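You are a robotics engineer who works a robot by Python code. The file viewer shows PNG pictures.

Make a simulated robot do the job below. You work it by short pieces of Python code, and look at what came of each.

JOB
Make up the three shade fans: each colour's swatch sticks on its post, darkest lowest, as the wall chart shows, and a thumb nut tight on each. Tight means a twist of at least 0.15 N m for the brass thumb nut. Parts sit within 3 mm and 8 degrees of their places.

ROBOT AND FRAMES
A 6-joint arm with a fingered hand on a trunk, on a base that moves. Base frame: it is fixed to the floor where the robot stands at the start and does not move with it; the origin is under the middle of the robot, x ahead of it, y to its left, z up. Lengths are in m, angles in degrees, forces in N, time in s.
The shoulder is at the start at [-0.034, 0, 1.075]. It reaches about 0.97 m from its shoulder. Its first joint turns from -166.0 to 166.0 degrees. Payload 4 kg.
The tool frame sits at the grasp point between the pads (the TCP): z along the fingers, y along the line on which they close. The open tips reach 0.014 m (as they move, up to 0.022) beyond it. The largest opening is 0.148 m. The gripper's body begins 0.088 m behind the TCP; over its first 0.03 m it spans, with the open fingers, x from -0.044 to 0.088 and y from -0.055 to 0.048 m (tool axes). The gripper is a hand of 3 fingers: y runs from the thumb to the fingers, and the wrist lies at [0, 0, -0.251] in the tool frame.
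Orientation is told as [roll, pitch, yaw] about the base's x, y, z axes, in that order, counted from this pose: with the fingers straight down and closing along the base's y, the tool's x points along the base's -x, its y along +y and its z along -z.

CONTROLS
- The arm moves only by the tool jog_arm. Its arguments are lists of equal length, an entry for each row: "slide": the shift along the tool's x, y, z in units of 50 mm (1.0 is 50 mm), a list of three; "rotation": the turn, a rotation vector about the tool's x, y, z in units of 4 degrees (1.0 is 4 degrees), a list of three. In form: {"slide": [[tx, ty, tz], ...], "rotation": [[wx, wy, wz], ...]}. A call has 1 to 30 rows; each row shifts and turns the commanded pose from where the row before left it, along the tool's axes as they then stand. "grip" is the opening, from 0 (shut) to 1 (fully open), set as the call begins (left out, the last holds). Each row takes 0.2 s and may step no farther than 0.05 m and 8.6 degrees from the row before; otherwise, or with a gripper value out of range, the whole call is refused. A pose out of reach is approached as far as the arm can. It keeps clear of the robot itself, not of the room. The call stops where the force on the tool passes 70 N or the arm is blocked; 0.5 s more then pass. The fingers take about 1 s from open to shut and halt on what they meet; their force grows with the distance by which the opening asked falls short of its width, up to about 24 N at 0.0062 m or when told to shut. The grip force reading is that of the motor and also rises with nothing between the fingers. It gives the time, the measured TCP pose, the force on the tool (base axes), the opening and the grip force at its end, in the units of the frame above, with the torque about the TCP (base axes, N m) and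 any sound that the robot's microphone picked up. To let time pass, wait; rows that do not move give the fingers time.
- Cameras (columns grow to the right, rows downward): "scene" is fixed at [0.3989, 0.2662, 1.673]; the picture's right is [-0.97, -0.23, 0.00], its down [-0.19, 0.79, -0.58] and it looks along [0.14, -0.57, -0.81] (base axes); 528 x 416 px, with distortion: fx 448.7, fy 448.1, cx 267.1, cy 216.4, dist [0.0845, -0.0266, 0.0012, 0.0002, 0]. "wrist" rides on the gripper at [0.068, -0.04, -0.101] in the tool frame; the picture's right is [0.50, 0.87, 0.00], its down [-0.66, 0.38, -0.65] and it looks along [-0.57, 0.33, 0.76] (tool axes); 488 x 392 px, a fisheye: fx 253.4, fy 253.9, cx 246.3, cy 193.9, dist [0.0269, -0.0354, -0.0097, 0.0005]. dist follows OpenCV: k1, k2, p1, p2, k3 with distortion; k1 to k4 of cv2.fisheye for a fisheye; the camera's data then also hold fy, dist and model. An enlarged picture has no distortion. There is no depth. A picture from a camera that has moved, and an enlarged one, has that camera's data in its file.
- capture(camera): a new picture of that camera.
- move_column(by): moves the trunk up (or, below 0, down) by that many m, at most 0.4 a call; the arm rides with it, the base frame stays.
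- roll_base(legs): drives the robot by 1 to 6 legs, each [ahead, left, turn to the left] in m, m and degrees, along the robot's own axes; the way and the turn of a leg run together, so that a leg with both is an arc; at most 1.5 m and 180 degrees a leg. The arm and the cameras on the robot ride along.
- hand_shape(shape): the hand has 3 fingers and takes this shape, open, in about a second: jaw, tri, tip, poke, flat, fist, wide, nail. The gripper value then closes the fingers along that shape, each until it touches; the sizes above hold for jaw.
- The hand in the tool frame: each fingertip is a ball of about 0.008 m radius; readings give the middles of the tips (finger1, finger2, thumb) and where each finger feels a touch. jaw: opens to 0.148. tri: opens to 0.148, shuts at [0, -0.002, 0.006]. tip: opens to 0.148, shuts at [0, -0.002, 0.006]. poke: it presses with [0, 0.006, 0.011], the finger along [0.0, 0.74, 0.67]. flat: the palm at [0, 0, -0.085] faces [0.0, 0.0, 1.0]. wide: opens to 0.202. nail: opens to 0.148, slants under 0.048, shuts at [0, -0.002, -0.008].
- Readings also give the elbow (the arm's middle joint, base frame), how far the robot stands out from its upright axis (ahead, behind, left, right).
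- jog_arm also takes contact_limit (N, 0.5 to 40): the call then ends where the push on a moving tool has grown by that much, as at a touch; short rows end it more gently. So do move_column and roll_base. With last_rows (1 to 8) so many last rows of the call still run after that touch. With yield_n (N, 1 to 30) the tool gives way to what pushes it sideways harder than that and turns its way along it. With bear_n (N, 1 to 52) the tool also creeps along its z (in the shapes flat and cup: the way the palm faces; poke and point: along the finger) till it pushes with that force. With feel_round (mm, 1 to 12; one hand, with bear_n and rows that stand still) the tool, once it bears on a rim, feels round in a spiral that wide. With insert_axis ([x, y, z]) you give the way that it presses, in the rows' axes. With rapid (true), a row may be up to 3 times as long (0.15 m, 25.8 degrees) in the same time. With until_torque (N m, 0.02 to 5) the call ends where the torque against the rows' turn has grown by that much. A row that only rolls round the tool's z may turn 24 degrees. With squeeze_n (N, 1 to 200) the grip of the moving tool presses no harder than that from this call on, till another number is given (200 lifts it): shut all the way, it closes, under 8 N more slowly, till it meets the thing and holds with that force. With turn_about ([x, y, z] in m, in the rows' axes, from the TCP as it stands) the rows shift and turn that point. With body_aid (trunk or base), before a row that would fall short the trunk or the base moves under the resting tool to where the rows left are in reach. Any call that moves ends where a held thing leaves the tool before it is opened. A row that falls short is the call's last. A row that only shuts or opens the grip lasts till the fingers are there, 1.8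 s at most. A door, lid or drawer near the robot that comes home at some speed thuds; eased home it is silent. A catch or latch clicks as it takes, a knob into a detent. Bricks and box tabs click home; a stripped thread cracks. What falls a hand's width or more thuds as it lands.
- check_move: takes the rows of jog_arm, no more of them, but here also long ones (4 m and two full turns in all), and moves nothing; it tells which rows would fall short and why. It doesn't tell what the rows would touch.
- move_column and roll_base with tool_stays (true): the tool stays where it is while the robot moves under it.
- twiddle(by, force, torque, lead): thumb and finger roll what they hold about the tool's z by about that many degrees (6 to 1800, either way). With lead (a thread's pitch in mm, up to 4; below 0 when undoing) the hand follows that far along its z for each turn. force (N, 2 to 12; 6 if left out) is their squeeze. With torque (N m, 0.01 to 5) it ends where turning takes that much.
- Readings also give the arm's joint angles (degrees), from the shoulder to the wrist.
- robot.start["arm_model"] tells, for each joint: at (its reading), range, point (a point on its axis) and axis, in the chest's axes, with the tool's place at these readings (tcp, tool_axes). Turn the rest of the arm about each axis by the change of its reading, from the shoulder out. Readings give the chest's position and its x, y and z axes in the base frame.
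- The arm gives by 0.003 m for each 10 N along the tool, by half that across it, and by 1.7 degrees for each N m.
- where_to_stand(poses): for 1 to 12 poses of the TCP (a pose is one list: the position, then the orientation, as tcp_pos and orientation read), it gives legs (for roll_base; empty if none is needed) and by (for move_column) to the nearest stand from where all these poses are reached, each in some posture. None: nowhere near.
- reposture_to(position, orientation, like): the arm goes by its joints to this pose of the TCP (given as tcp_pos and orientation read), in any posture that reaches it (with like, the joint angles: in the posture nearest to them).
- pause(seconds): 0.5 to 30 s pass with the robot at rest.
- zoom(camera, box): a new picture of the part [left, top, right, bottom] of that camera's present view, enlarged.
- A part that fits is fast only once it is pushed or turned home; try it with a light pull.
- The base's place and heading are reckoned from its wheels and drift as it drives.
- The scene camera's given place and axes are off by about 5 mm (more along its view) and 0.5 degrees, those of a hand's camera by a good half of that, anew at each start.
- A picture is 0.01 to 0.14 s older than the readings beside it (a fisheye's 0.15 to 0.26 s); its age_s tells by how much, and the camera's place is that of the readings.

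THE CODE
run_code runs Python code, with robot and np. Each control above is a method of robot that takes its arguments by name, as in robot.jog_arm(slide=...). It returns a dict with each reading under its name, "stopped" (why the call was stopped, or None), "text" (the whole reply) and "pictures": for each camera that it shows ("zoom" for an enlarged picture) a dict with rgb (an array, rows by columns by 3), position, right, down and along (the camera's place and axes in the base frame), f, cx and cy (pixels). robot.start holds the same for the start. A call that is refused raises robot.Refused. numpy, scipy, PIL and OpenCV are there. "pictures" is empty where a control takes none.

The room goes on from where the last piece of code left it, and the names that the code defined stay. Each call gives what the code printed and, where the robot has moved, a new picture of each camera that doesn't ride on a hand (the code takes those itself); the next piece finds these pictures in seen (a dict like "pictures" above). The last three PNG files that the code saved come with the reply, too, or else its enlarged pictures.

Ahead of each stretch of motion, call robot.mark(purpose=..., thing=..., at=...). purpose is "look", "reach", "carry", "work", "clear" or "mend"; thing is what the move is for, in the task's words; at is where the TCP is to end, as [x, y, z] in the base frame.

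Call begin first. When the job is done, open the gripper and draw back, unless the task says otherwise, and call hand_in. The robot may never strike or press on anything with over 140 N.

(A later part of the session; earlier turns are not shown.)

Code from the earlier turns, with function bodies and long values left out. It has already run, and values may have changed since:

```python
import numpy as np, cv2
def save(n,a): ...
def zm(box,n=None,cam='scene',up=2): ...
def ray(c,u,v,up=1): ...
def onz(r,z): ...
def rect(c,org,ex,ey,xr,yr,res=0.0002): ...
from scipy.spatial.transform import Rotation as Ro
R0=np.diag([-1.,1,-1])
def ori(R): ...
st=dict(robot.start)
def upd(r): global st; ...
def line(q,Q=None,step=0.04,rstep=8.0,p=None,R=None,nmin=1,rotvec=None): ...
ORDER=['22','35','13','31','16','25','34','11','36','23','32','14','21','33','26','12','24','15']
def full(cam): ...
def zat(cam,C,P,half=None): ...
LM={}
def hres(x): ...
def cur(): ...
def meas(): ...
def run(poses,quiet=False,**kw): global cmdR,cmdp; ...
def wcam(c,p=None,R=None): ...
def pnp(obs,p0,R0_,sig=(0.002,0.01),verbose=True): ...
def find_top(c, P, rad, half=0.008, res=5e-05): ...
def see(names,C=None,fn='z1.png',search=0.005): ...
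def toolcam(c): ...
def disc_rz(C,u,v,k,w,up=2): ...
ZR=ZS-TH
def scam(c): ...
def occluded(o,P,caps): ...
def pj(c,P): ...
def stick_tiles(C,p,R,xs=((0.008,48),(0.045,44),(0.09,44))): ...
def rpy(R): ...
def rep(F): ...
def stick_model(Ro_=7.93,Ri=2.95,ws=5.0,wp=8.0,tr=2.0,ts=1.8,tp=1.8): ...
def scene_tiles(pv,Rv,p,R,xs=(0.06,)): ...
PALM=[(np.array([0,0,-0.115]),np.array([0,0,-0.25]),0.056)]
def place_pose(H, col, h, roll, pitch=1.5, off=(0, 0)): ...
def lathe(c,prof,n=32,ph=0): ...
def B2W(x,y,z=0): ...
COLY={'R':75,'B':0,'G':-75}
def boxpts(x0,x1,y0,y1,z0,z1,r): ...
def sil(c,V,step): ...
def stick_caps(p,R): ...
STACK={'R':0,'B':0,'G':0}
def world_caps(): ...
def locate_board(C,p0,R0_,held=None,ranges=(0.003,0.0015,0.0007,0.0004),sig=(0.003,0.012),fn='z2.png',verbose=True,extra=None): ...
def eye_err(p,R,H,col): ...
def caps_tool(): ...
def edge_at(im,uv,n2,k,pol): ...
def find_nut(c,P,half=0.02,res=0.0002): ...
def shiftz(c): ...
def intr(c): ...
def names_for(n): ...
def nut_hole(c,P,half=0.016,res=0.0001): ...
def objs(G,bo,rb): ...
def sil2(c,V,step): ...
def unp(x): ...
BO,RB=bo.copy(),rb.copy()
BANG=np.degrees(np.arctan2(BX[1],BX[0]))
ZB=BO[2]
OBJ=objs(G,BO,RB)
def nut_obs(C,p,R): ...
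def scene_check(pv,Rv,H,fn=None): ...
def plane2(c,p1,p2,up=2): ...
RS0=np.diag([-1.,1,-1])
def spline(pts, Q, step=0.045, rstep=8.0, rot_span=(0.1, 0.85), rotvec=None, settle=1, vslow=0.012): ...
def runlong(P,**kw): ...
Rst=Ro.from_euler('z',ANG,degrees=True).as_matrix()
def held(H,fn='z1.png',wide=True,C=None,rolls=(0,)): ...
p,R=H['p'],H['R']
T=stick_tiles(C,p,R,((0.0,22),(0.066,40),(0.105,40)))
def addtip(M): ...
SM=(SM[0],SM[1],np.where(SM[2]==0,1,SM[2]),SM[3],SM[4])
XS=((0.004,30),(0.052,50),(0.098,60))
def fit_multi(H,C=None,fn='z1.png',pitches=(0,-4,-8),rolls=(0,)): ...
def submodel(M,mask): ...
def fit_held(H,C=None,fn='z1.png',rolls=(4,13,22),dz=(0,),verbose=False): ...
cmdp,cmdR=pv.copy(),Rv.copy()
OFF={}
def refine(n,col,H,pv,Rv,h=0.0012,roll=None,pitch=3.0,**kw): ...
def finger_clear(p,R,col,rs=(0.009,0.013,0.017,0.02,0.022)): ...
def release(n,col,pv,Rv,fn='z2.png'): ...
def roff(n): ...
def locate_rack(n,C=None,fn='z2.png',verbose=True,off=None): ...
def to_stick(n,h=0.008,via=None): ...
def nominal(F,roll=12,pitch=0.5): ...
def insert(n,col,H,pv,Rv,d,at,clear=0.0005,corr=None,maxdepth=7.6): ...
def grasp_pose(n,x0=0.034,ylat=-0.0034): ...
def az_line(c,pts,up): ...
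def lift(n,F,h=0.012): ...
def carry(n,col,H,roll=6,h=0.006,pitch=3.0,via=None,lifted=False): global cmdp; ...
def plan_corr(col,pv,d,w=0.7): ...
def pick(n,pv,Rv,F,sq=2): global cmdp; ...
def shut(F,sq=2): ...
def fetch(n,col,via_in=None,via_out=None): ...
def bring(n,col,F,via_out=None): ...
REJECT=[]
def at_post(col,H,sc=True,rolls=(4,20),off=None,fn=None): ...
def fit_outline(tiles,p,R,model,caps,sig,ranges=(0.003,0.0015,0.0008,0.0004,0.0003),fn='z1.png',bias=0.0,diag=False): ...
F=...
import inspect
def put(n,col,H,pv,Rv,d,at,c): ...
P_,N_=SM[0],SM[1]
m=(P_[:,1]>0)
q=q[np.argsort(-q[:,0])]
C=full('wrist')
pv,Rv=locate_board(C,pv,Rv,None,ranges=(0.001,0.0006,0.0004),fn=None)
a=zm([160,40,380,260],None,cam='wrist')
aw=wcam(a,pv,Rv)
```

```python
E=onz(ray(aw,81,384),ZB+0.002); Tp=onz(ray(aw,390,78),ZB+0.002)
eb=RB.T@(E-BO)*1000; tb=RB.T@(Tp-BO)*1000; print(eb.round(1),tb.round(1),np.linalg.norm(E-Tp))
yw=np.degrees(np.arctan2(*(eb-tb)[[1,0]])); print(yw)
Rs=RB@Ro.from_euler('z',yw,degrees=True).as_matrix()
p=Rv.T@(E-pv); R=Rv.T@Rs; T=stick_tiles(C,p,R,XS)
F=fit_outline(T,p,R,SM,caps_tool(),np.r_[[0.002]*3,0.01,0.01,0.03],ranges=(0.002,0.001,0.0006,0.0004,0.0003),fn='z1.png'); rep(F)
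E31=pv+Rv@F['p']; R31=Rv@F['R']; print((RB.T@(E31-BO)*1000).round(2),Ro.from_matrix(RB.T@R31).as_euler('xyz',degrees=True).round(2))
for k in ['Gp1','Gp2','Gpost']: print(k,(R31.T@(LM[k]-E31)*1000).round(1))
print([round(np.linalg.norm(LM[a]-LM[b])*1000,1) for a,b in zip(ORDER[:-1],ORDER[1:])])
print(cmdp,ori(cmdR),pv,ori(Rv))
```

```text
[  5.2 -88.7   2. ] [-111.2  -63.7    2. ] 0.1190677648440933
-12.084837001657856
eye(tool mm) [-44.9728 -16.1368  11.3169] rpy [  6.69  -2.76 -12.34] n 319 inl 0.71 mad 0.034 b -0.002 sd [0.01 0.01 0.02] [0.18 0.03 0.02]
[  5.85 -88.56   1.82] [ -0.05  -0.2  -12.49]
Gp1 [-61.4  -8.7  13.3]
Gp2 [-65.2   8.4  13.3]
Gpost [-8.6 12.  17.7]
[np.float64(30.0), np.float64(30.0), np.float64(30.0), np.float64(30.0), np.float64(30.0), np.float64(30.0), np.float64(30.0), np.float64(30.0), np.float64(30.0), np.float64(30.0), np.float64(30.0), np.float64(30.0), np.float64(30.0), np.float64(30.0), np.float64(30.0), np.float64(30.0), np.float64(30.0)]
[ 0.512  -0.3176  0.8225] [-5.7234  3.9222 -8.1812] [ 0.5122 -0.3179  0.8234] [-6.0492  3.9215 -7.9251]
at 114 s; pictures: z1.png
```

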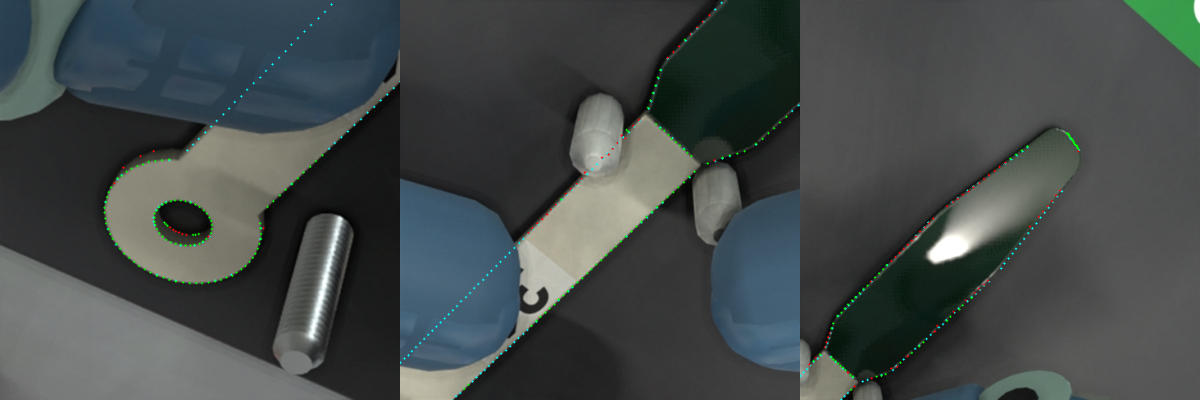

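```python
yaw31=BANG-12.49
Rs31=Ro.from_euler('z',yaw31,degrees=True).as_matrix()
# tool x (towards paddle tip) turned 3.8 deg towards -y so that both fingers meet the tapered edge together
Rg31=Ro.from_euler('xyz',[-0.2,-0.7,yaw31+3.8],degrees=True).as_matrix()@R0
print('tool x in stick axes',(Rs31.T@Rg31[:,0]).round(3))
g31=E31+Rs31@np.array([-0.094,0.0047,0]); g31[2]=ZB
print(g31,'clear',finger_clear(g31,Rg31,'G',rs=(0.02,0.023,0.026))*1000)
gv=g31+[0,0,0.007]; g=gv-OFF['G']; D=g-cmdp
m1=cmdp+D*0.02; m1[2]=cmdp[2]+0.010; m2=cmdp+D*0.55; m2[2]=ZB+0.029; m3=cmdp+D*0.98; m3[2]=ZB+0.019
P=spline([m1,m2,m3,g],Rg31,step=0.02,vslow=0.006,settle=1,rot_span=(0.2,0.7))
print([round(finger_clear(p+OFF['G'],R,'G',rs=(0.022,0.026))*1000,1) for p,R in P]); print([((p-cmdp)*1000).round(1) for p,R in P])
```

```text
tool x in stick axes [-0.998 -0.066 -0.012]
[ 0.4668 -0.3047  0.8089] clear 2.3286805501125056
[np.float64(6.2), np.float64(14.5), np.float64(16.4), np.float64(12.6), np.float64(7.8), np.float64(3.8), np.float64(2.3), np.float64(2.3)]
[array([-0.2,  0.1,  5.8]), array([-6.8,  2. , 13.1]), array([-22.7,   6.6,  15.4]), array([-37.4,  10.9,  12. ]), array([-44.8,  13. ,   3.6]), array([-45.3,  13.2,  -3.6]), array([-45.4,  13.2,  -7.2]), array([-45.4,  13.2,  -7.2])]
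at 114 s; pictures: none, as the robot has not moved
```

```python
robot.mark(purpose='mend',thing='swatch stick 31',at=gv.tolist())
r=run(P,grip=0.036/0.148,quiet=True); print(r['stopped'],r['force'],r['finger_gap']); r=upd(robot.pause(seconds=0.5))
def locate_flat(E,Rs,off,fn='z1.png'):
    C=full('wrist'); p0=cmdp+off; p=cmdR.T@(E-p0); R=cmdR.T@Rs; T=stick_tiles(C,p,R,XS)
    F=fit_outline(T,p,R,SM,caps_tool(),np.r_[[0.003]*3,0.01,0.01,0.03],ranges=(0.003,0.0015,0.0008,0.0004,0.0003),fn=fn); rep(F)
    Rv=Rs@F['R'].T; return E-Rv@F['p'],Rv,F,C
pv,Rv,F,C=locate_flat(E31,R31,OFF['G'])
print('via stick',((pv-cmdp)*1000).round(2),(ori(Rv)-ori(cmdR)).round(2))
pv2,Rv2=locate_board(C,cmdp+OFF['G'],cmdR,None,ranges=(0.003,0.0015,0.0007,0.0004),fn=None)
print('via board',((pv2-cmdp)*1000).round(2),(ori(Rv2)-ori(cmdR)).round(2))
print(r['fingertips']); save('z2.png',np.clip(C['rgb']*1.3,0,255))
```

```text
None [-0.2, 0.0, 0.0] 0.0358
eye(tool mm) [-94.3598 -11.7489   7.3506] rpy [ 0.42  0.14 -4.29] n 612 inl 0.78 mad 0.040 b 0.004 sd [0.04 0.01 0.03] [0.1  0.03 0.02]
via stick [-0.71  0.08  2.17] [-0.29  0.4   0.5 ]
board dp [0.27 0.46 0.47] drot [-0.19  0.23  0.37] sd [0.02 0.01 0.03] [0.02 0.02 0.01] Blab:40/-0.02/0.02 Bp1:56/+0.03/0.04 Bp2:57/+0.01/0.02 Bpost:65/-0.01/0.03 Glab:30/-0.06/0.06 Gp1:54/+0.02/0.04 Gp2:54/-0.00/0.01 Gpost:30/-0.06/0.08 Rlab:63/+0.00/0.01 board:89/-0.07/0.08
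via board [0.51 0.19 1.07] [-0.24  0.17  0.37]
[[0.0225, 0.0134, -0.0075], [-0.0229, 0.0137, -0.0075], [0.0001, -0.0265, -0.0083]]
at 117 s; pictures: scene, z1.png, z2.png
```

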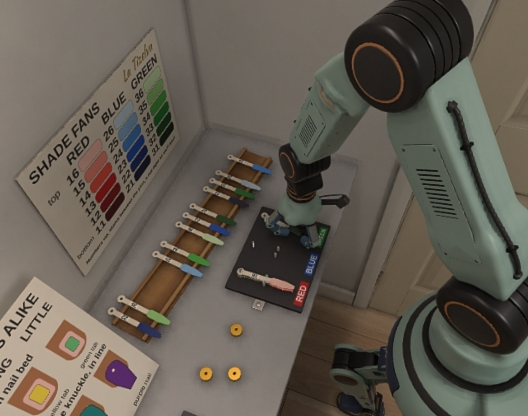

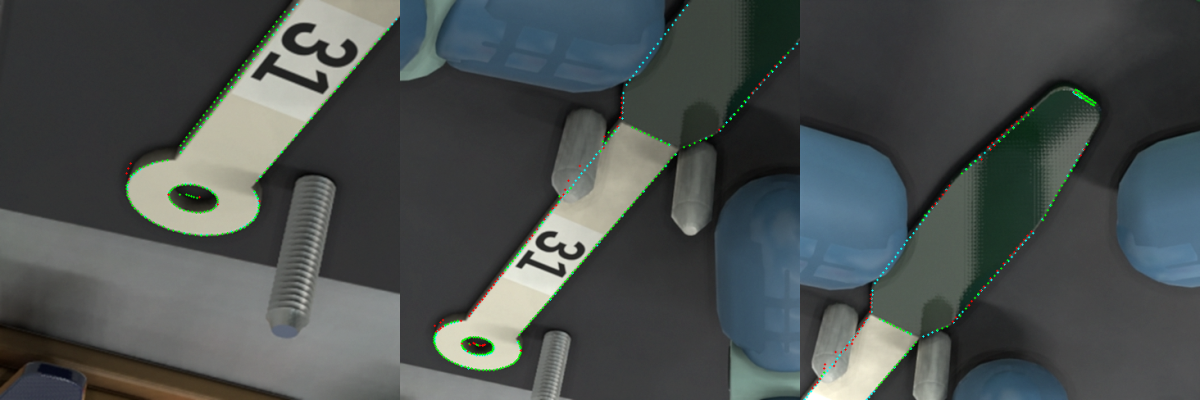

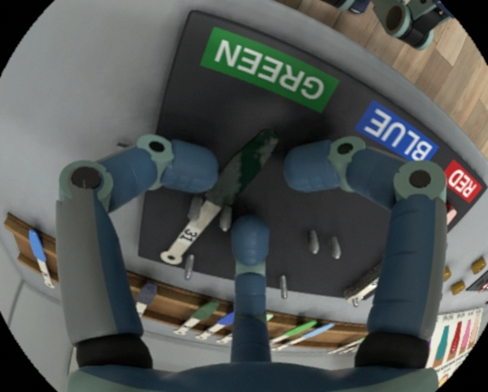

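```python
off=pv2-cmdp; h0=(pv2[2]-ZB)*1000; c0=cmdp.copy(); dl=g31-pv2; dl[2]=0; dl*=0.5
P=[(c0+dl*w+[0,0,(h-h0)/1000],cmdR.copy()) for h,w in (((h0+2.2)/2,0.6),(2.2,1),(0.9,1),(0.2,1),(-0.3,1),(-0.8,1),(-1.3,1),(-1.7,1))]
robot.mark(purpose='mend',thing='swatch stick 31',at=g31.tolist())
r=run(P,contact_limit=1.5,quiet=True); print(r['stopped'],r['force'],r.get('touch'))
if r['stopped']: cmdp[2]=ZB-0.0004-off[2]
r=upd(robot.pause(seconds=0.5)); print(r['text'])
pv,Rv,F,C=locate_flat(E31,R31,off)
pv2,Rv2=locate_board(C,cmdp+off,cmdR,None,ranges=(0.003,0.0015,0.0007,0.0004),fn=None)
print('above board',(pv[2]-ZB)*1000,(pv2[2]-ZB)*1000,'off',((pv2-cmdp)*1000).round(2),'clear',finger_clear(pv2,Rv2,'G',rs=(0.02,0.023,0.026))*1000)
```

```text
stopped in row 6: the force on the tool changed by as much as was asked; the commanded pose now lies on the row's line, as far along as the tool got [-0.3, -0.2, 0.6] [[0.017, 0.0115, -0.0004], None, None]
time: 119.1
tcp_pos: [0.4661, -0.3028, 0.8094]
orientation: [-0.2, -0.3, -15.1]
force: [0.1, 0.2, 1.0]
mean force: [-0.36, 0.11, 0.36]
ft_torque: [0.06, -0.02, 0.0]
finger_gap: 0.0362
gripper_force: 0.1
shape: nail
fingertips: [[0.0225, 0.0134, -0.0075], [-0.0229, 0.0137, -0.0075], [0.0001, -0.0265, -0.0083]]
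joint angles: [34.8, 23.7, 0.0, 129.0, 16.1, 19.7, -124.3]
elbow: [0.3576, -0.1901, 1.3731]
trunk travel left (down, up): [-0.228, 0.089]
robot x, y, heading: [0.186, -0.0873, 0.1]
stands out: [0.355, 0.302, 0.353, 0.292]
chest position: [0.1222, -0.0879, 1.0801]
chest axes: [[0.9859, 0.004, -0.1673], [-0.0041, 1.0, 0.0], [0.1673, 0.0007, 0.9859]]
eye(tool mm) [-94.4671 -11.7132  -0.6588] rpy [ 0.58  0.25 -4.26] n 662 inl 0.83 mad 0.032 b 0.010 sd [0.05 0.01 0.03] [0.09 0.03 0.01]
board dp [-0.    0.15  0.01] drot [-0.21  0.25  0.36] sd [0.02 0.01 0.03] [0.02 0.02 0.01] Blab:35/-0.03/0.03 Bp1:52/+0.05/0.06 Bp2:54/+0.02/0.03 Bpost:65/-0.01/0.04 Glab:27/-0.03/0.03 Gp1:54/+0.02/0.03 Gp2:46/+0.00/0.01 Gpost:30/-0.05/0.06 Rlab:69/-0.02/0.03 board:88/-0.08/0.08
above board 0.3639731825342274 -0.39335795394790374 off [0.5  0.33 1.08] clear 2.9737923319102557
at 119 s; pictures: scene, z1.png
```

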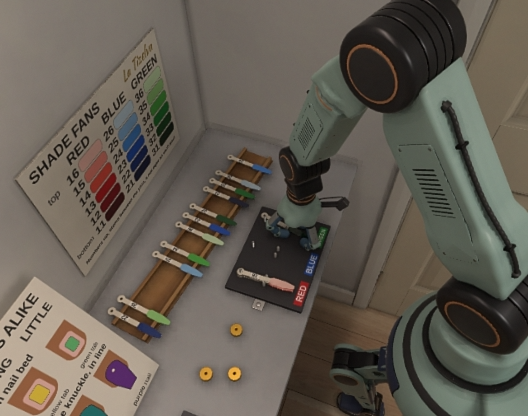

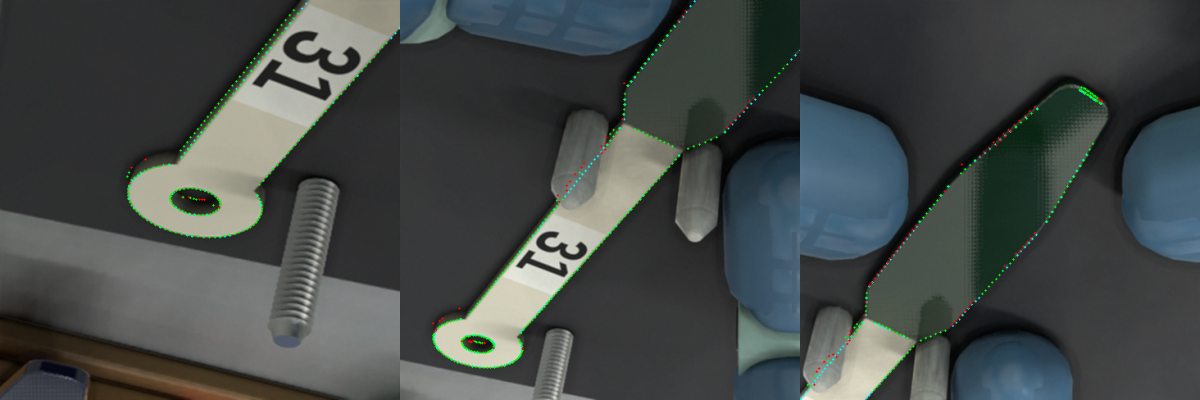

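```python
print('stick top at TCP',((F['p']-F['R'][:,0]*0.094)*1000).round(2))
robot.mark(purpose='mend',thing='swatch stick 31',at=(g31-[0,0,0.001]).tolist())
r=run([(cmdp-[0,0,0.0011],cmdR.copy()),(cmdp-[0,0,0.0011],cmdR.copy())],grip=0,squeeze_n=3,quiet=True)
r=upd(robot.pause(seconds=0.5)); print(r['text'])
F=held(F,wide=True,fn='z1.png'); print('stick top at TCP',((F['p']-F['R'][:,0]*0.094)*1000).round(2))
a=zm([160,100,340,280],None,cam='wrist'); save('z2.png',np.clip(a['rgb']*1.5,0,255))
```

```text
stick top at TCP [-0.73 -4.73 -1.06]
time: 120.5
tcp_pos: [0.4667, -0.3026, 0.8114]
orientation: [-0.3, -0.3, -15.1]
force: [0.9, 0.6, 2.1]
mean force: [0.17, 0.05, 1.85]
ft_torque: [0.01, 0.01, 0.0]
finger_gap: 0.0191
gripper_force: 3.1
shape: nail
fingertips: [[0.0148, 0.0084, -0.0076], [-0.0105, 0.0074, -0.0082], [-0.0001, -0.0208, -0.0076]]
touch: [-, [-0.0101, 0.0027, 0.0], [-0.0031, -0.0159, -0.0011]]
joint angles: [34.7, 23.8, 0.0, 128.8, 16.0, 19.7, -124.1]
elbow: [0.3563, -0.1927, 1.3719]
trunk travel left (down, up): [-0.228, 0.089]
robot x, y, heading: [0.1861, -0.0873, 0.1]
stands out: [0.346, 0.302, 0.353, 0.289]
chest position: [0.1222, -0.0878, 1.0801]
chest axes: [[0.9859, 0.0041, -0.1673], [-0.0041, 1.0, -0.0001], [0.1673, 0.0008, 0.9859]]
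eye(tool mm) [-93.2869 -12.9866  -1.107 ] rpy [ 0.63  0.18 -4.82] n 574 inl 0.85 mad 0.028 b 0.009 sd [0.04 0.01 0.03] [0.09 0.03 0.02]
stick top at TCP [ 0.38 -5.09 -1.4 ]
at 120 s; pictures: scene, z1.png, z2.png
```

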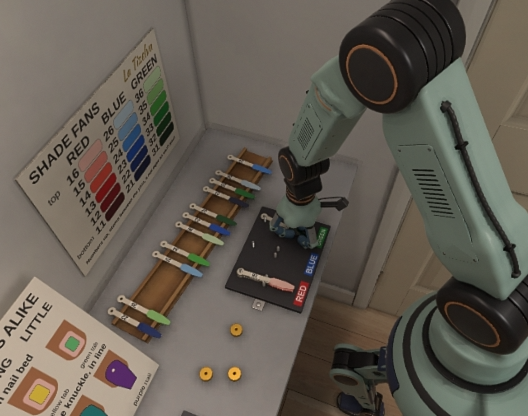

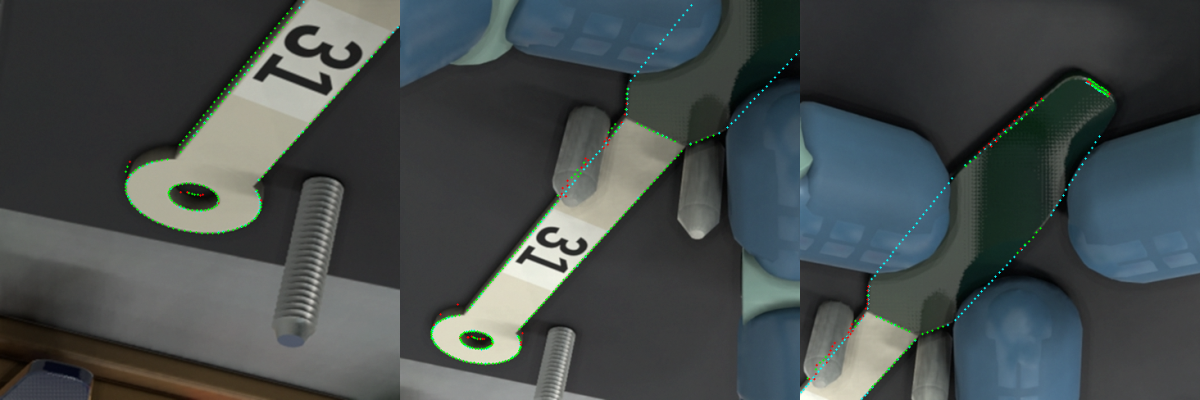

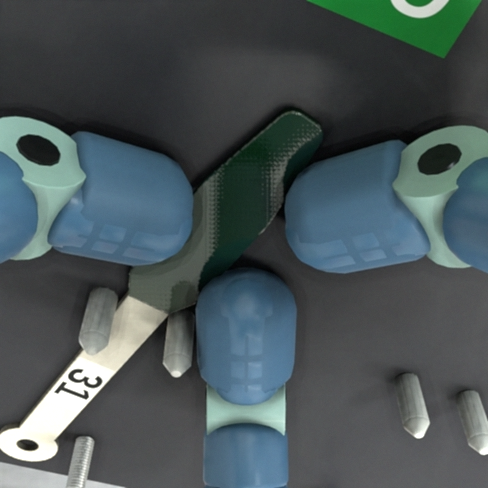

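```python
c0=cmdp.copy(); robot.mark(purpose='mend',thing='swatch stick 31',at=(g31+[0,0,0.008]).tolist())
r=run([(c0+[0,0,z],cmdR.copy()) for z in (0.002,0.005,0.008,0.009)],quiet=True); print(r['stopped'])
r=upd(robot.pause(seconds=0.5)); print(r['finger_gap'],r['gripper_force'],r['fingertips'],r.get('touch'),r['force'])
a=zm([160,100,340,280],None,cam='wrist'); save('z2.png',np.clip(a['rgb']*1.5,0,255))
H=held(F,wide=True,fn='z1.png',rolls=(0,10)); print('stick top at TCP',((H['p']-H['R'][:,0]*0.094)*1000).round(2))
```

```text
None
0.0171 3.3 [[0.0133, 0.0082, -0.0095], [-0.0118, 0.0076, -0.0084], [-0.0001, -0.0208, -0.0082]] [[0.0104, 0.0011, -0.0015], [-0.0084, 0.0012, -0.0014], [-0.004, -0.0151, -0.0001]] [0.1, -0.1, 0.1]
eye(tool mm) [-92.8921 -11.0118   1.4259] rpy [ 2.69  1.61 -3.44] n 585 inl 0.79 mad 0.039 b 0.010 sd [0.05 0.01 0.03] [0.09 0.03 0.02]
stick top at TCP [ 0.9  -5.38 -1.21]
at 122 s; pictures: scene, z2.png, z1.png
```

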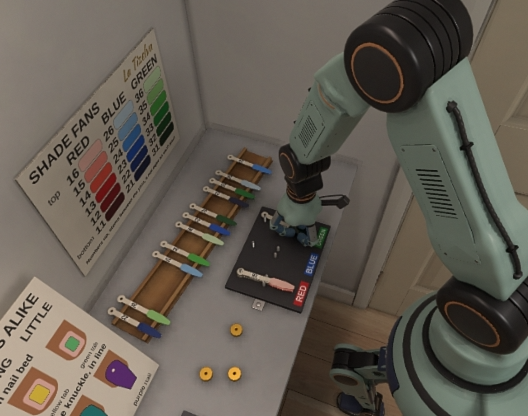

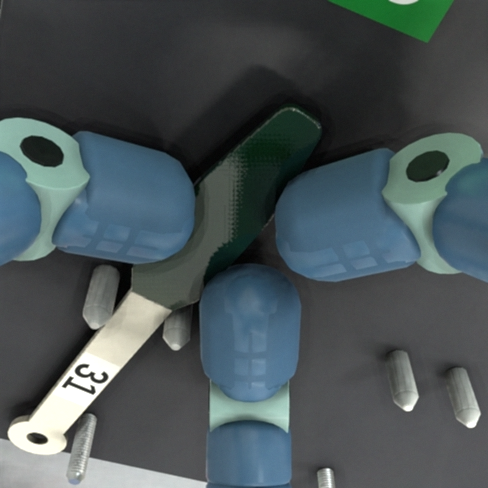

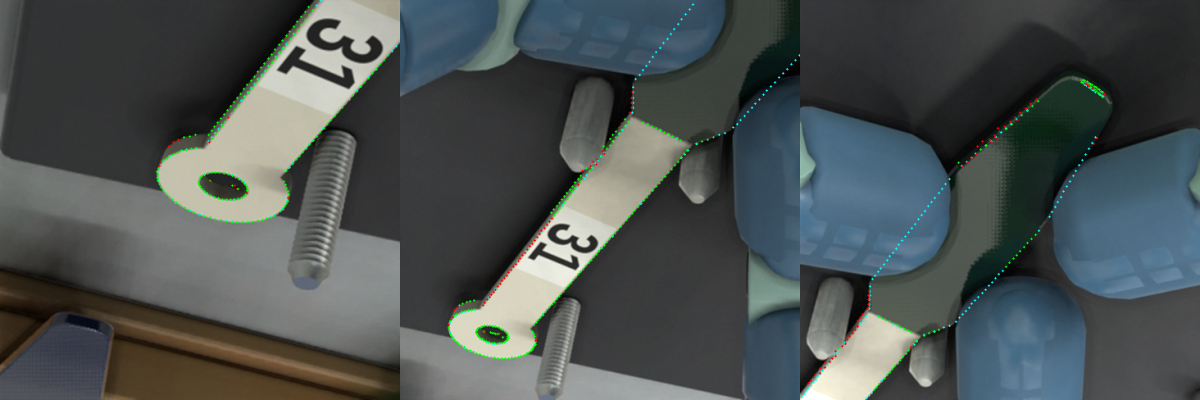

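```python
OFFp=np.array([0.5,0.33,1.08])/1000
qv,Q=place_pose(H,'G',0.004,1.5,1.0); q=qv-OFFp; c0=cmdp.copy()
top=c0.copy(); top[2]=q[2]+0.0015
P=[(c0+[0,0,0.006],cmdR.copy()),(c0+[0,0,0.013],cmdR.copy()),(top,cmdR.copy())]
P+=line(q,Q,step=0.005,rstep=3.5,p=top,R=cmdR.copy(),nmin=3)
print(len(P),((q-c0)*1000).round(1),ori(Q))
robot.mark(purpose='mend',thing='swatch stick 31',at=qv.tolist())
r=run(P,quiet=True); print(r['stopped'],r['force']); r=upd(robot.pause(seconds=0.5)); print(r['finger_gap'],r['gripper_force'],r['fingertips'],r.get('touch'))
def at_post2(col,H,off,wide=True):
    C=full('wrist'); pv,Rv=locate_board(C,cmdp+off,cmdR,H,ranges=(0.004,0.002,0.001,0.0006,0.0004),fn=None)
    REJECT[:]=[(OBJ[k+'lab'][0][[0,1,3,2]]-pv)@Rv for k in COLY]
    try:
        H=held(H,C=C,wide=wide); print('offset',((pv-cmdp)*1000).round(2),(ori(Rv)-ori(cmdR)).round(2)); d,at=eye_err(pv,Rv,H,col); m=scene_check(pv,Rv,H,fn='z2.png')[1]
    finally: REJECT[:]=[]
    return H,pv,Rv,d,at,m,C
H,pv,Rv,d,at,m,C=at_post2('G',H,OFFp)
```

```text
8 [-9.3 -5.2 18.3] [-1.2264 -0.5347 -3.9286]
None [0.1, -0.3, 0.2]
0.0171 3.1 [[0.0133, 0.0082, -0.0095], [-0.0107, 0.0068, -0.0092], [-0.0001, -0.0208, -0.0082]] [[0.0112, 0.0008, -0.0016], [-0.0078, 0.0007, -0.0009], [-0.0035, -0.0145, 0.0002]]
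board dp [-0.06  0.51  0.4 ] drot [ 0.02  0.05 -0.07] sd [0.02 0.02 0.04] [0.02 0.03 0.01] Blab:26/-0.01/0.01 Bp1:57/+0.01/0.01 Bp2:57/+0.04/0.04 Glab:39/-0.02/0.02 Gp1:15/-0.00/0.02 Rlab:25/+0.00/0.02 Rp1:52/+0.06/0.07 board:106/-0.04/0.05
eye(tool mm) [-92.4838  -9.9925  -1.4858] rpy [ 3.    0.11 -2.47] n 585 inl 0.77 mad 0.031 b 0.003 sd [0.04 0.01 0.02] [0.09 0.03 0.01]
offset [0.44 0.84 1.48] [ 0.02  0.05 -0.07]
eye vs post (mm): along -0.60 across 1.44 underside over top 7.19 | at pins across 0.54 h 26.48 | rpy [ 1.8 -0.4  0.9]
scene miss (same height) [-0.46 -0.51] n 229 inl 0.59
at 124 s; pictures: scene, z1.png, z2.png
```

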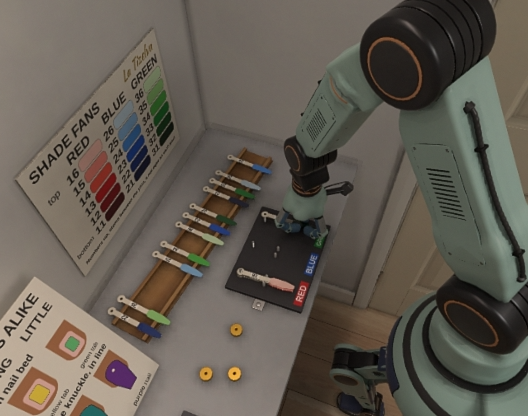

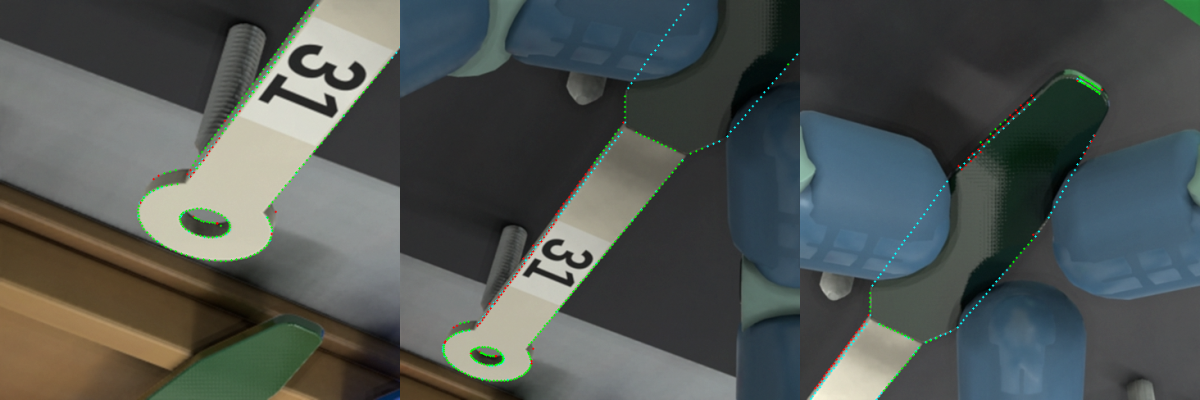

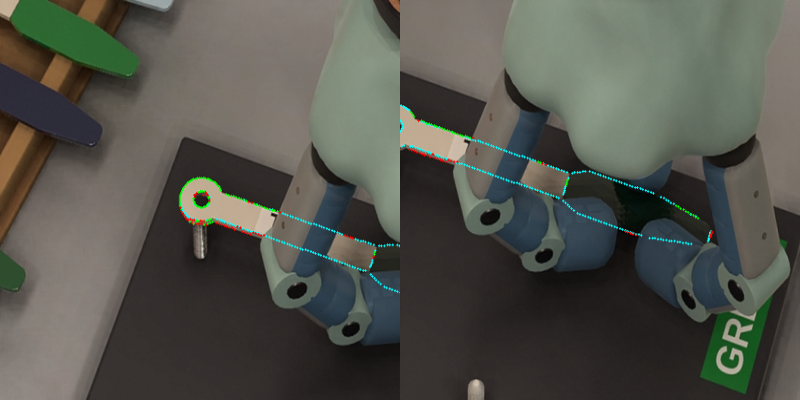

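```python
q,Q=place_pose(H,'G',0.0010,1.0,1.0,off=(0.0004,0.0002)); qc,Qc=cmdp+(q-pv),Q@Rv.T@cmdR; up=np.array([0,0,1.])
print(((qc-cmdp)*1000).round(2),ori(Qc)-ori(cmdR))
P=line(qc+up*0.003,Qc,step=0.004,rstep=3,nmin=2)+[(qc+up*0.0012,Qc),(qc,Qc)]
robot.mark(purpose='mend',thing='swatch stick 31',at=q.tolist())
off=pv-cmdp; r=run(P,quiet=True); r=upd(robot.pause(seconds=0.5)); print(r['finger_gap'],r['gripper_force'],r['fingertips'],r.get('touch'))
H,pv,Rv,d,at,m,C=at_post2('G',H,off)
c_=zat('scene',scam(full('scene')) if False else scam(seen['scene']),LM['Gpost'],half=10); 
```

```text
[ 1.08  0.16 -3.98] [-0.7505  1.4562 -0.9268]
0.0171 2.6 [[0.0133, 0.0082, -0.0095], [-0.0107, 0.0068, -0.0092], [-0.0001, -0.0208, -0.0082]] [[0.0106, 0.0016, -0.0006], [-0.0076, 0.0006, -0.0016], [-0.0048, -0.0148, -0.0002]]
board dp [ 0.24 -0.55 -0.99] drot [ 0.08 -0.19  0.32] sd [0.02 0.02 0.04] [0.02 0.03 0.01] Blab:25/+0.02/0.02 Bp1:57/-0.00/0.01 Bp2:57/+0.02/0.03 Glab:36/-0.02/0.02 Gp1:27/+0.02/0.03 Rlab:35/+0.03/0.04 Rp1:47/+0.08/0.10 board:98/-0.04/0.04
eye(tool mm) [-92.5977  -9.8515  -1.4363] rpy [ 3.01  0.01 -2.43] n 571 inl 0.78 mad 0.030 b -0.001 sd [0.04 0.01 0.03] [0.09 0.03 0.01]
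offset [0.68 0.29 0.49] [ 0.1  -0.19  0.32]
eye vs post (mm): along 0.82 across 0.51 underside over top 0.33 | at pins across 0.09 h 20.67 | rpy [1.1 0.7 0.4]
scene miss (same height) [-0.57 -0.65] n 200 inl 0.65
at 126 s; pictures: scene, z1.png, z2.png
```

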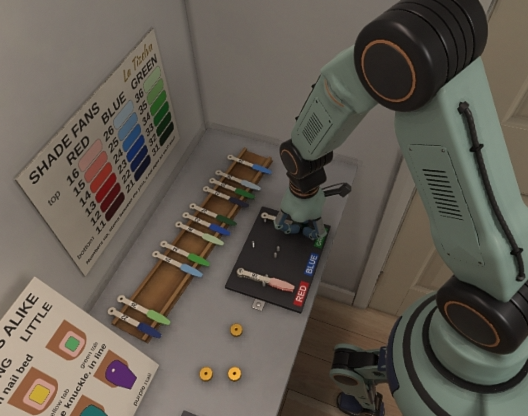

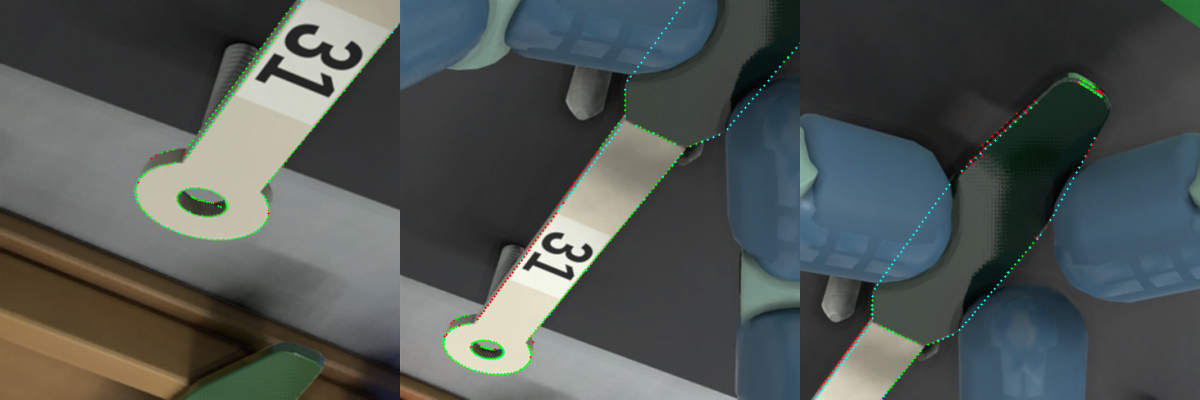

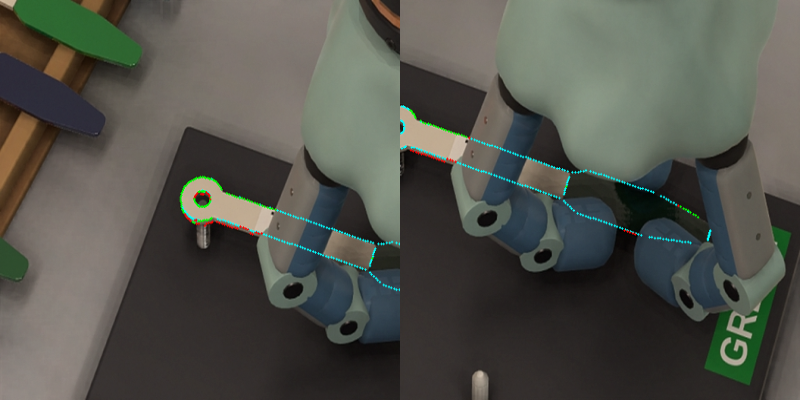

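```python
c0=cmdp.copy(); dl=RB@np.array([-0.2,-0.3,0])/1000; off=pv-cmdp
P=[(c0+dl+[0,0,-z/1000],cmdR.copy()) for z in (0.5,2,3.7,5.5,7.5)]
robot.mark(purpose='mend',thing='swatch stick 31',at=(pv+dl-[0,0,0.0075]).tolist())
r=run(P,contact_limit=2.0,quiet=True); print(r['stopped'],r['force']); r=upd(robot.pause(seconds=0.5)); print(r['finger_gap'],r['gripper_force'],r['fingertips'],r.get('touch'))
H,pv,Rv,d,at,m,C=at_post2('G',H,off)
```

```text
None [0.1, 0.2, -0.1]
0.0171 2.9 [[0.0133, 0.0082, -0.0095], [-0.0107, 0.0068, -0.0092], [-0.0001, -0.0208, -0.0082]] [[0.0105, 0.0007, -0.0018], [-0.009, 0.0013, -0.0009], [-0.0037, -0.0147, -0.0004]]
board dp [-0.21  0.1  -0.6 ] drot [ 0.08 -0.19  0.33] sd [0.02 0.01 0.03] [0.02 0.03 0.01] Blab:19/+0.01/0.01 Bp1:56/+0.00/0.02 Bp2:57/+0.03/0.03 Glab:33/-0.03/0.03 Gp1:46/-0.00/0.01 Gp2:22/+0.02/0.04 Rlab:45/+0.05/0.05 Rp1:31/+0.08/0.09 board:89/-0.05/0.05
eye(tool mm) [-92.7645  -9.7543  -1.3997] rpy [ 2.96 -0.08 -2.47] n 561 inl 0.70 mad 0.048 b -0.007 sd [0.05 0.01 0.03] [0.1  0.03 0.01]
offset [ 0.47  0.39 -0.11] [ 0.09 -0.19  0.33]
eye vs post (mm): along 0.57 across 0.41 underside over top -7.81 | at pins across 0.00 h 12.44 | rpy [1.  0.6 0.4]
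scene miss (same height) [-0.68 -0.77] n 197 inl 0.56
at 128 s; pictures: scene, z1.png, z2.png
```

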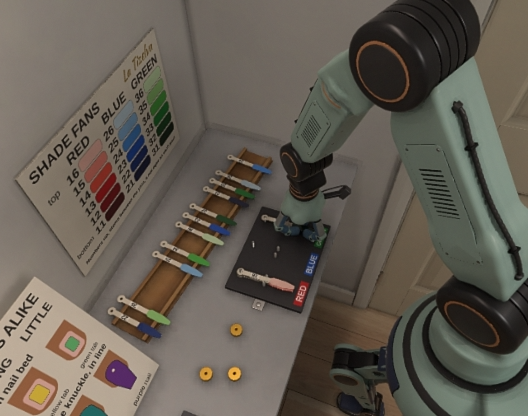

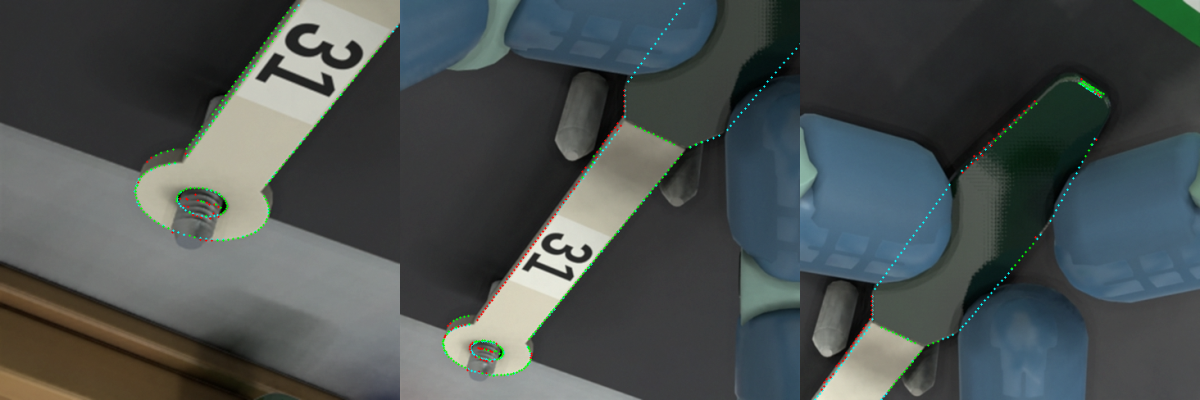

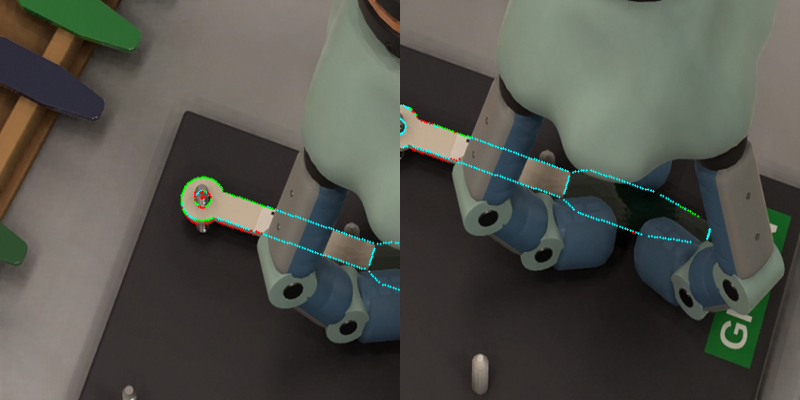

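```python
h0=(pv[2]-ZB)*1000; print(h0); c0=cmdp.copy(); off=pv-cmdp
P=[(c0+[0,0,(h-h0)/1000],cmdR.copy()) for h in np.linspace(h0,1.8,5)[1:]]
robot.mark(purpose='mend',thing='swatch stick 31',at=[pv[0],pv[1],ZB+0.0018])
r=run(P,contact_limit=2.0,quiet=True); print(r['stopped'],r['force']); r=upd(robot.pause(seconds=0.5)); print(r['finger_gap'],r['gripper_force'],r['fingertips'],r.get('touch'))
STACK['G']=0
H,pv,Rv,d,at,m,C=at_post2('G',H,off)
```

```text
13.13846195488566
None [0.0, -1.0, -0.4]
0.0171 3.3 [[0.0133, 0.0082, -0.0095], [-0.0107, 0.0068, -0.0092], [-0.0001, -0.0208, -0.0082]] [[0.0105, 0.0009, -0.0003], [-0.0078, 0.0013, -0.0012], [-0.0043, -0.0149, 0.0]]
board dp [-0.13 -0.03  0.64] drot [ 0.02 -0.19  0.29] sd [0.03 0.01 0.04] [0.02 0.03 0.01] Blab:10/-0.02/0.02 Bp1:56/+0.01/0.03 Bp2:57/+0.05/0.06 Glab:27/-0.01/0.01 Gp1:54/-0.02/0.02 Gp2:47/+0.04/0.05 Gpost:29/-0.03/0.04 Rlab:55/-0.02/0.02 board:68/-0.10/0.10
eye(tool mm) [-92.6318  -9.7774  -1.5012] rpy [ 2.98 -0.03 -2.38] n 548 inl 0.73 mad 0.044 b 0.006 sd [0.05 0.01 0.03] [0.1  0.03 0.01]
offset [0.34 0.36 0.53] [ 0.04 -0.18  0.29]
eye vs post (mm): along 0.31 across 0.26 underside over top -18.40 | at pins across -0.18 h 1.91 | rpy [1.  0.6 0.5]
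scene miss (same height) [-0.59 -0.69] n 197 inl 0.54
at 130 s; pictures: scene, z1.png, z2.png
```

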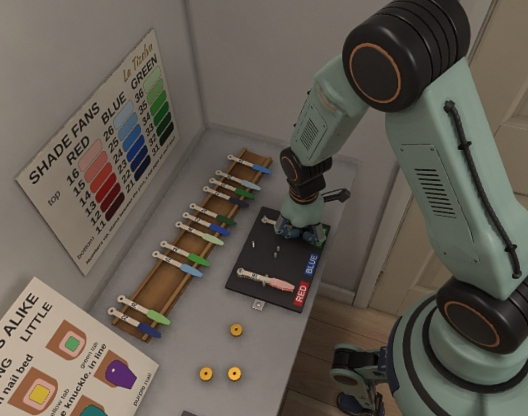

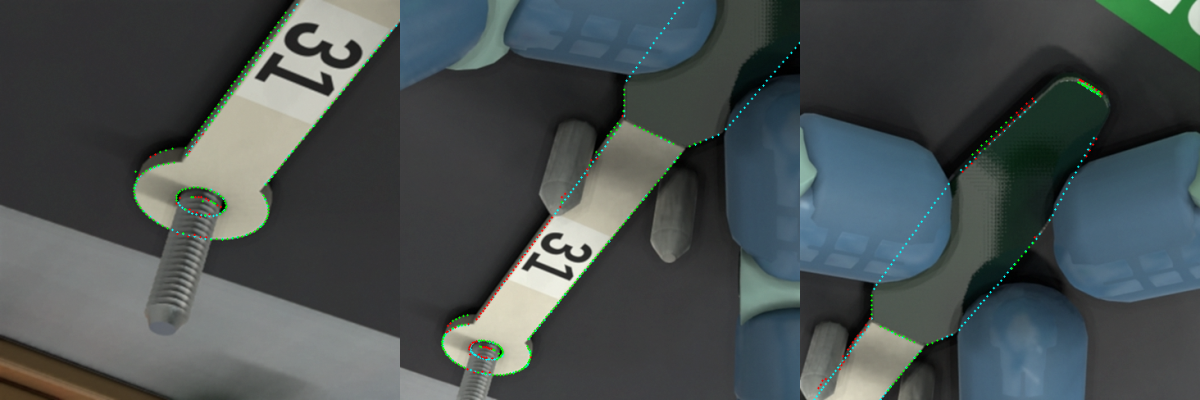

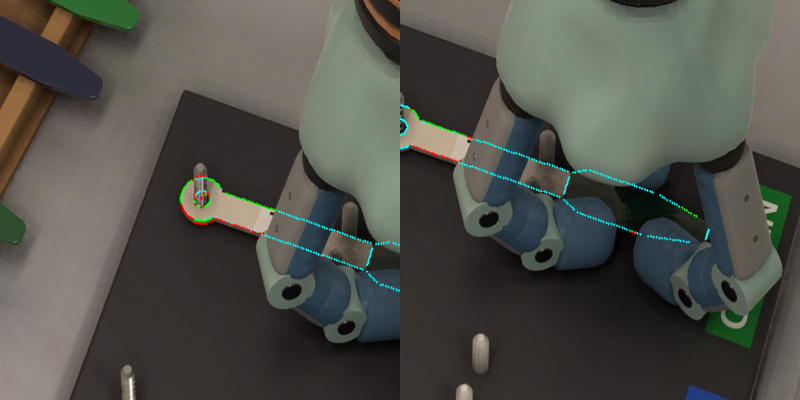

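```python
robot.mark(purpose='clear',thing='swatch stick 31',at=pv.tolist())
r=run([(cmdp.copy(),cmdR.copy())]*2,grip=0.035/0.148,quiet=True); print(r['finger_gap'],r['force'],r.get('touch'))
STACK['G']=1
a=zm([160,100,340,280],None,cam='wrist'); save('z1.png',np.clip(a['rgb']*1.5,0,255))
```

```text
0.034 [0.3, 0.8, 0.2] None
at 131 s; pictures: scene, z1.png
```

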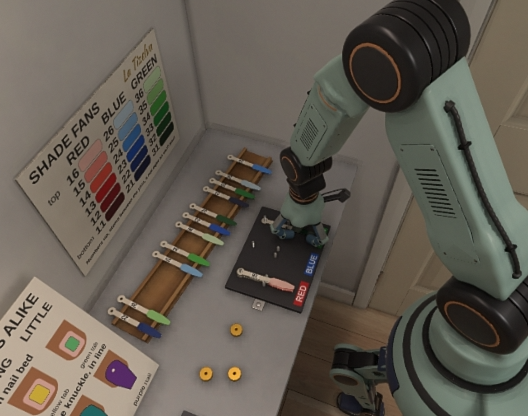

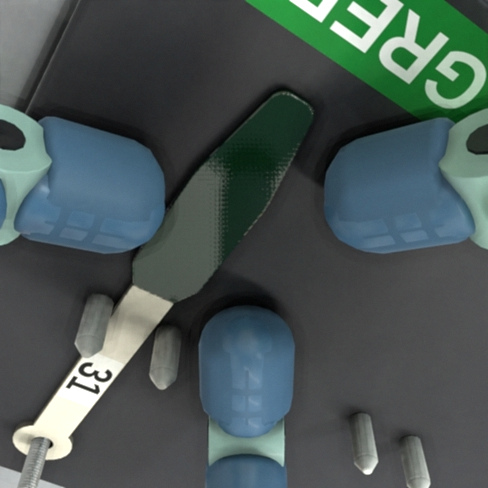

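```python
CS=scam(full('scene')); ims=[]
for n in ['22','25','23','21','24']:
    P=LM[n].copy(); P[2]=ZR; c=scam(zat('scene',CS,P-Rst[:,0]*0.02,half=22))
    im=np.clip(rect(c,P,-Rst[:,0],-Rst[:,1],(-0.012,0.048),(-0.02,0.02),res=0.00015)*1.5,0,255).astype(np.uint8).copy()
    for s in range(0,45,5):
        u=int((s+12)/0.15); cv2.line(im,(u,0),(u,25 if s%10 else 45),(0,255,255),1); cv2.line(im,(u,266),(u,266-(25 if s%10 else 45)),(0,255,255),1)
    cv2.putText(im,n,(3,20),0,0.7,(255,0,0),2); ims.append(im)
save('z1.png',np.vstack([np.hstack(ims[:3]),np.hstack(ims[3:]+[ims[0]*0])]))
# depth that the hand can reach at the post, against grip distance from the eye
for x0 in (34.5,30,28,26,25,24):
    Hn=dict(p=np.array([-x0/1000,-0.0038,-0.002]),R=RS0@Ro.from_euler('xyz',[12,0,0],degrees=True).as_matrix())
    out=[]
    for pitch in (1,3):
      for h in np.arange(-4,-19.6,-0.5):
        q,Q=place_pose(Hn,'B',h/1000,5.5,pitch)
        if finger_clear(q,Q,'B')<0.0006: break
      out.append(h)
    print(x0,out)
```

```text
34.5 [np.float64(-5.5), np.float64(-7.5)]
30 [np.float64(-9.0), np.float64(-11.0)]
28 [np.float64(-10.5), np.float64(-12.5)]
26 [np.float64(-13.5), np.float64(-16.0)]
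25 [np.float64(-19.5), np.float64(-19.5)]
24 [np.float64(-19.5), np.float64(-19.5)]
at 131 s; pictures: z1.png
```

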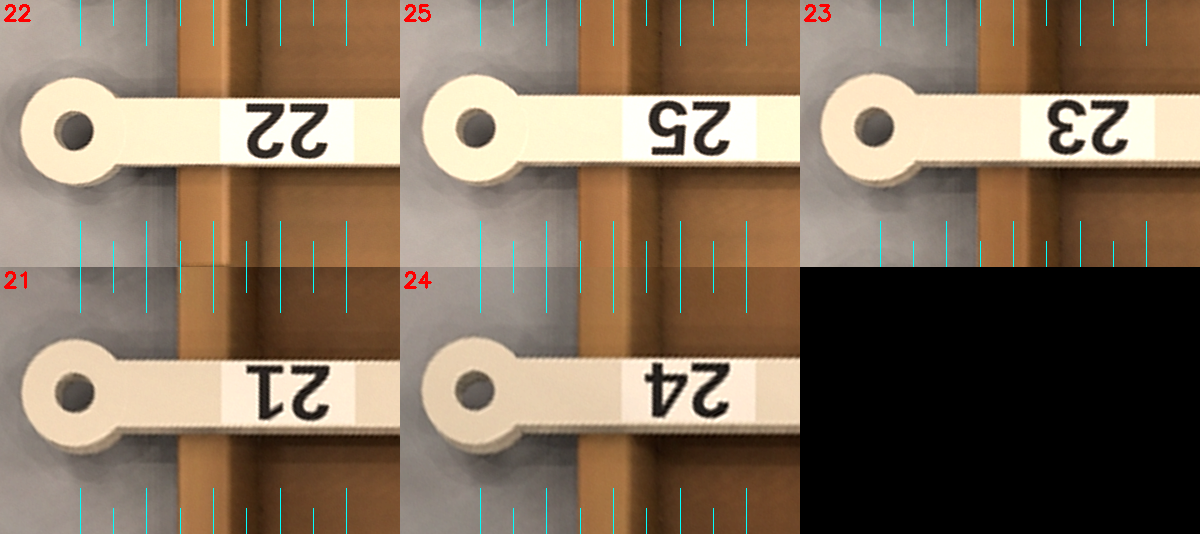

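```python
X0=0.0287; GAP=0.027
def nb_clear(x0,r):
    m=9
    for side in (1,-1):
        pts=SM[0]+np.array([0,side*0.030,0]); T=np.c_[-pts[:,0]-x0,pts[:,1]-0.0034,np.full(len(pts),-0.0022)]
        for a in (30,150,-90):
            er=np.array([np.cos(np.radians(a)),np.sin(np.radians(a)),0])
            for t in np.linspace(0,1,20): m=min(m,np.linalg.norm(T-((r+0.0207*t)*er+[0,0,-0.008-0.0054*t]),axis=1).min()-0.008)
        print(x0,r,side,round(m*1000,2)); m=9
nb_clear(0.0345,0.022); nb_clear(X0,0.0215)
```

```text
0.0345 0.022 1 1.39
0.0345 0.022 -1 -0.75
0.0287 0.0215 1 0.91
0.0287 0.0215 -1 -0.63
at 131 s; pictures: none, as the robot has not moved
```

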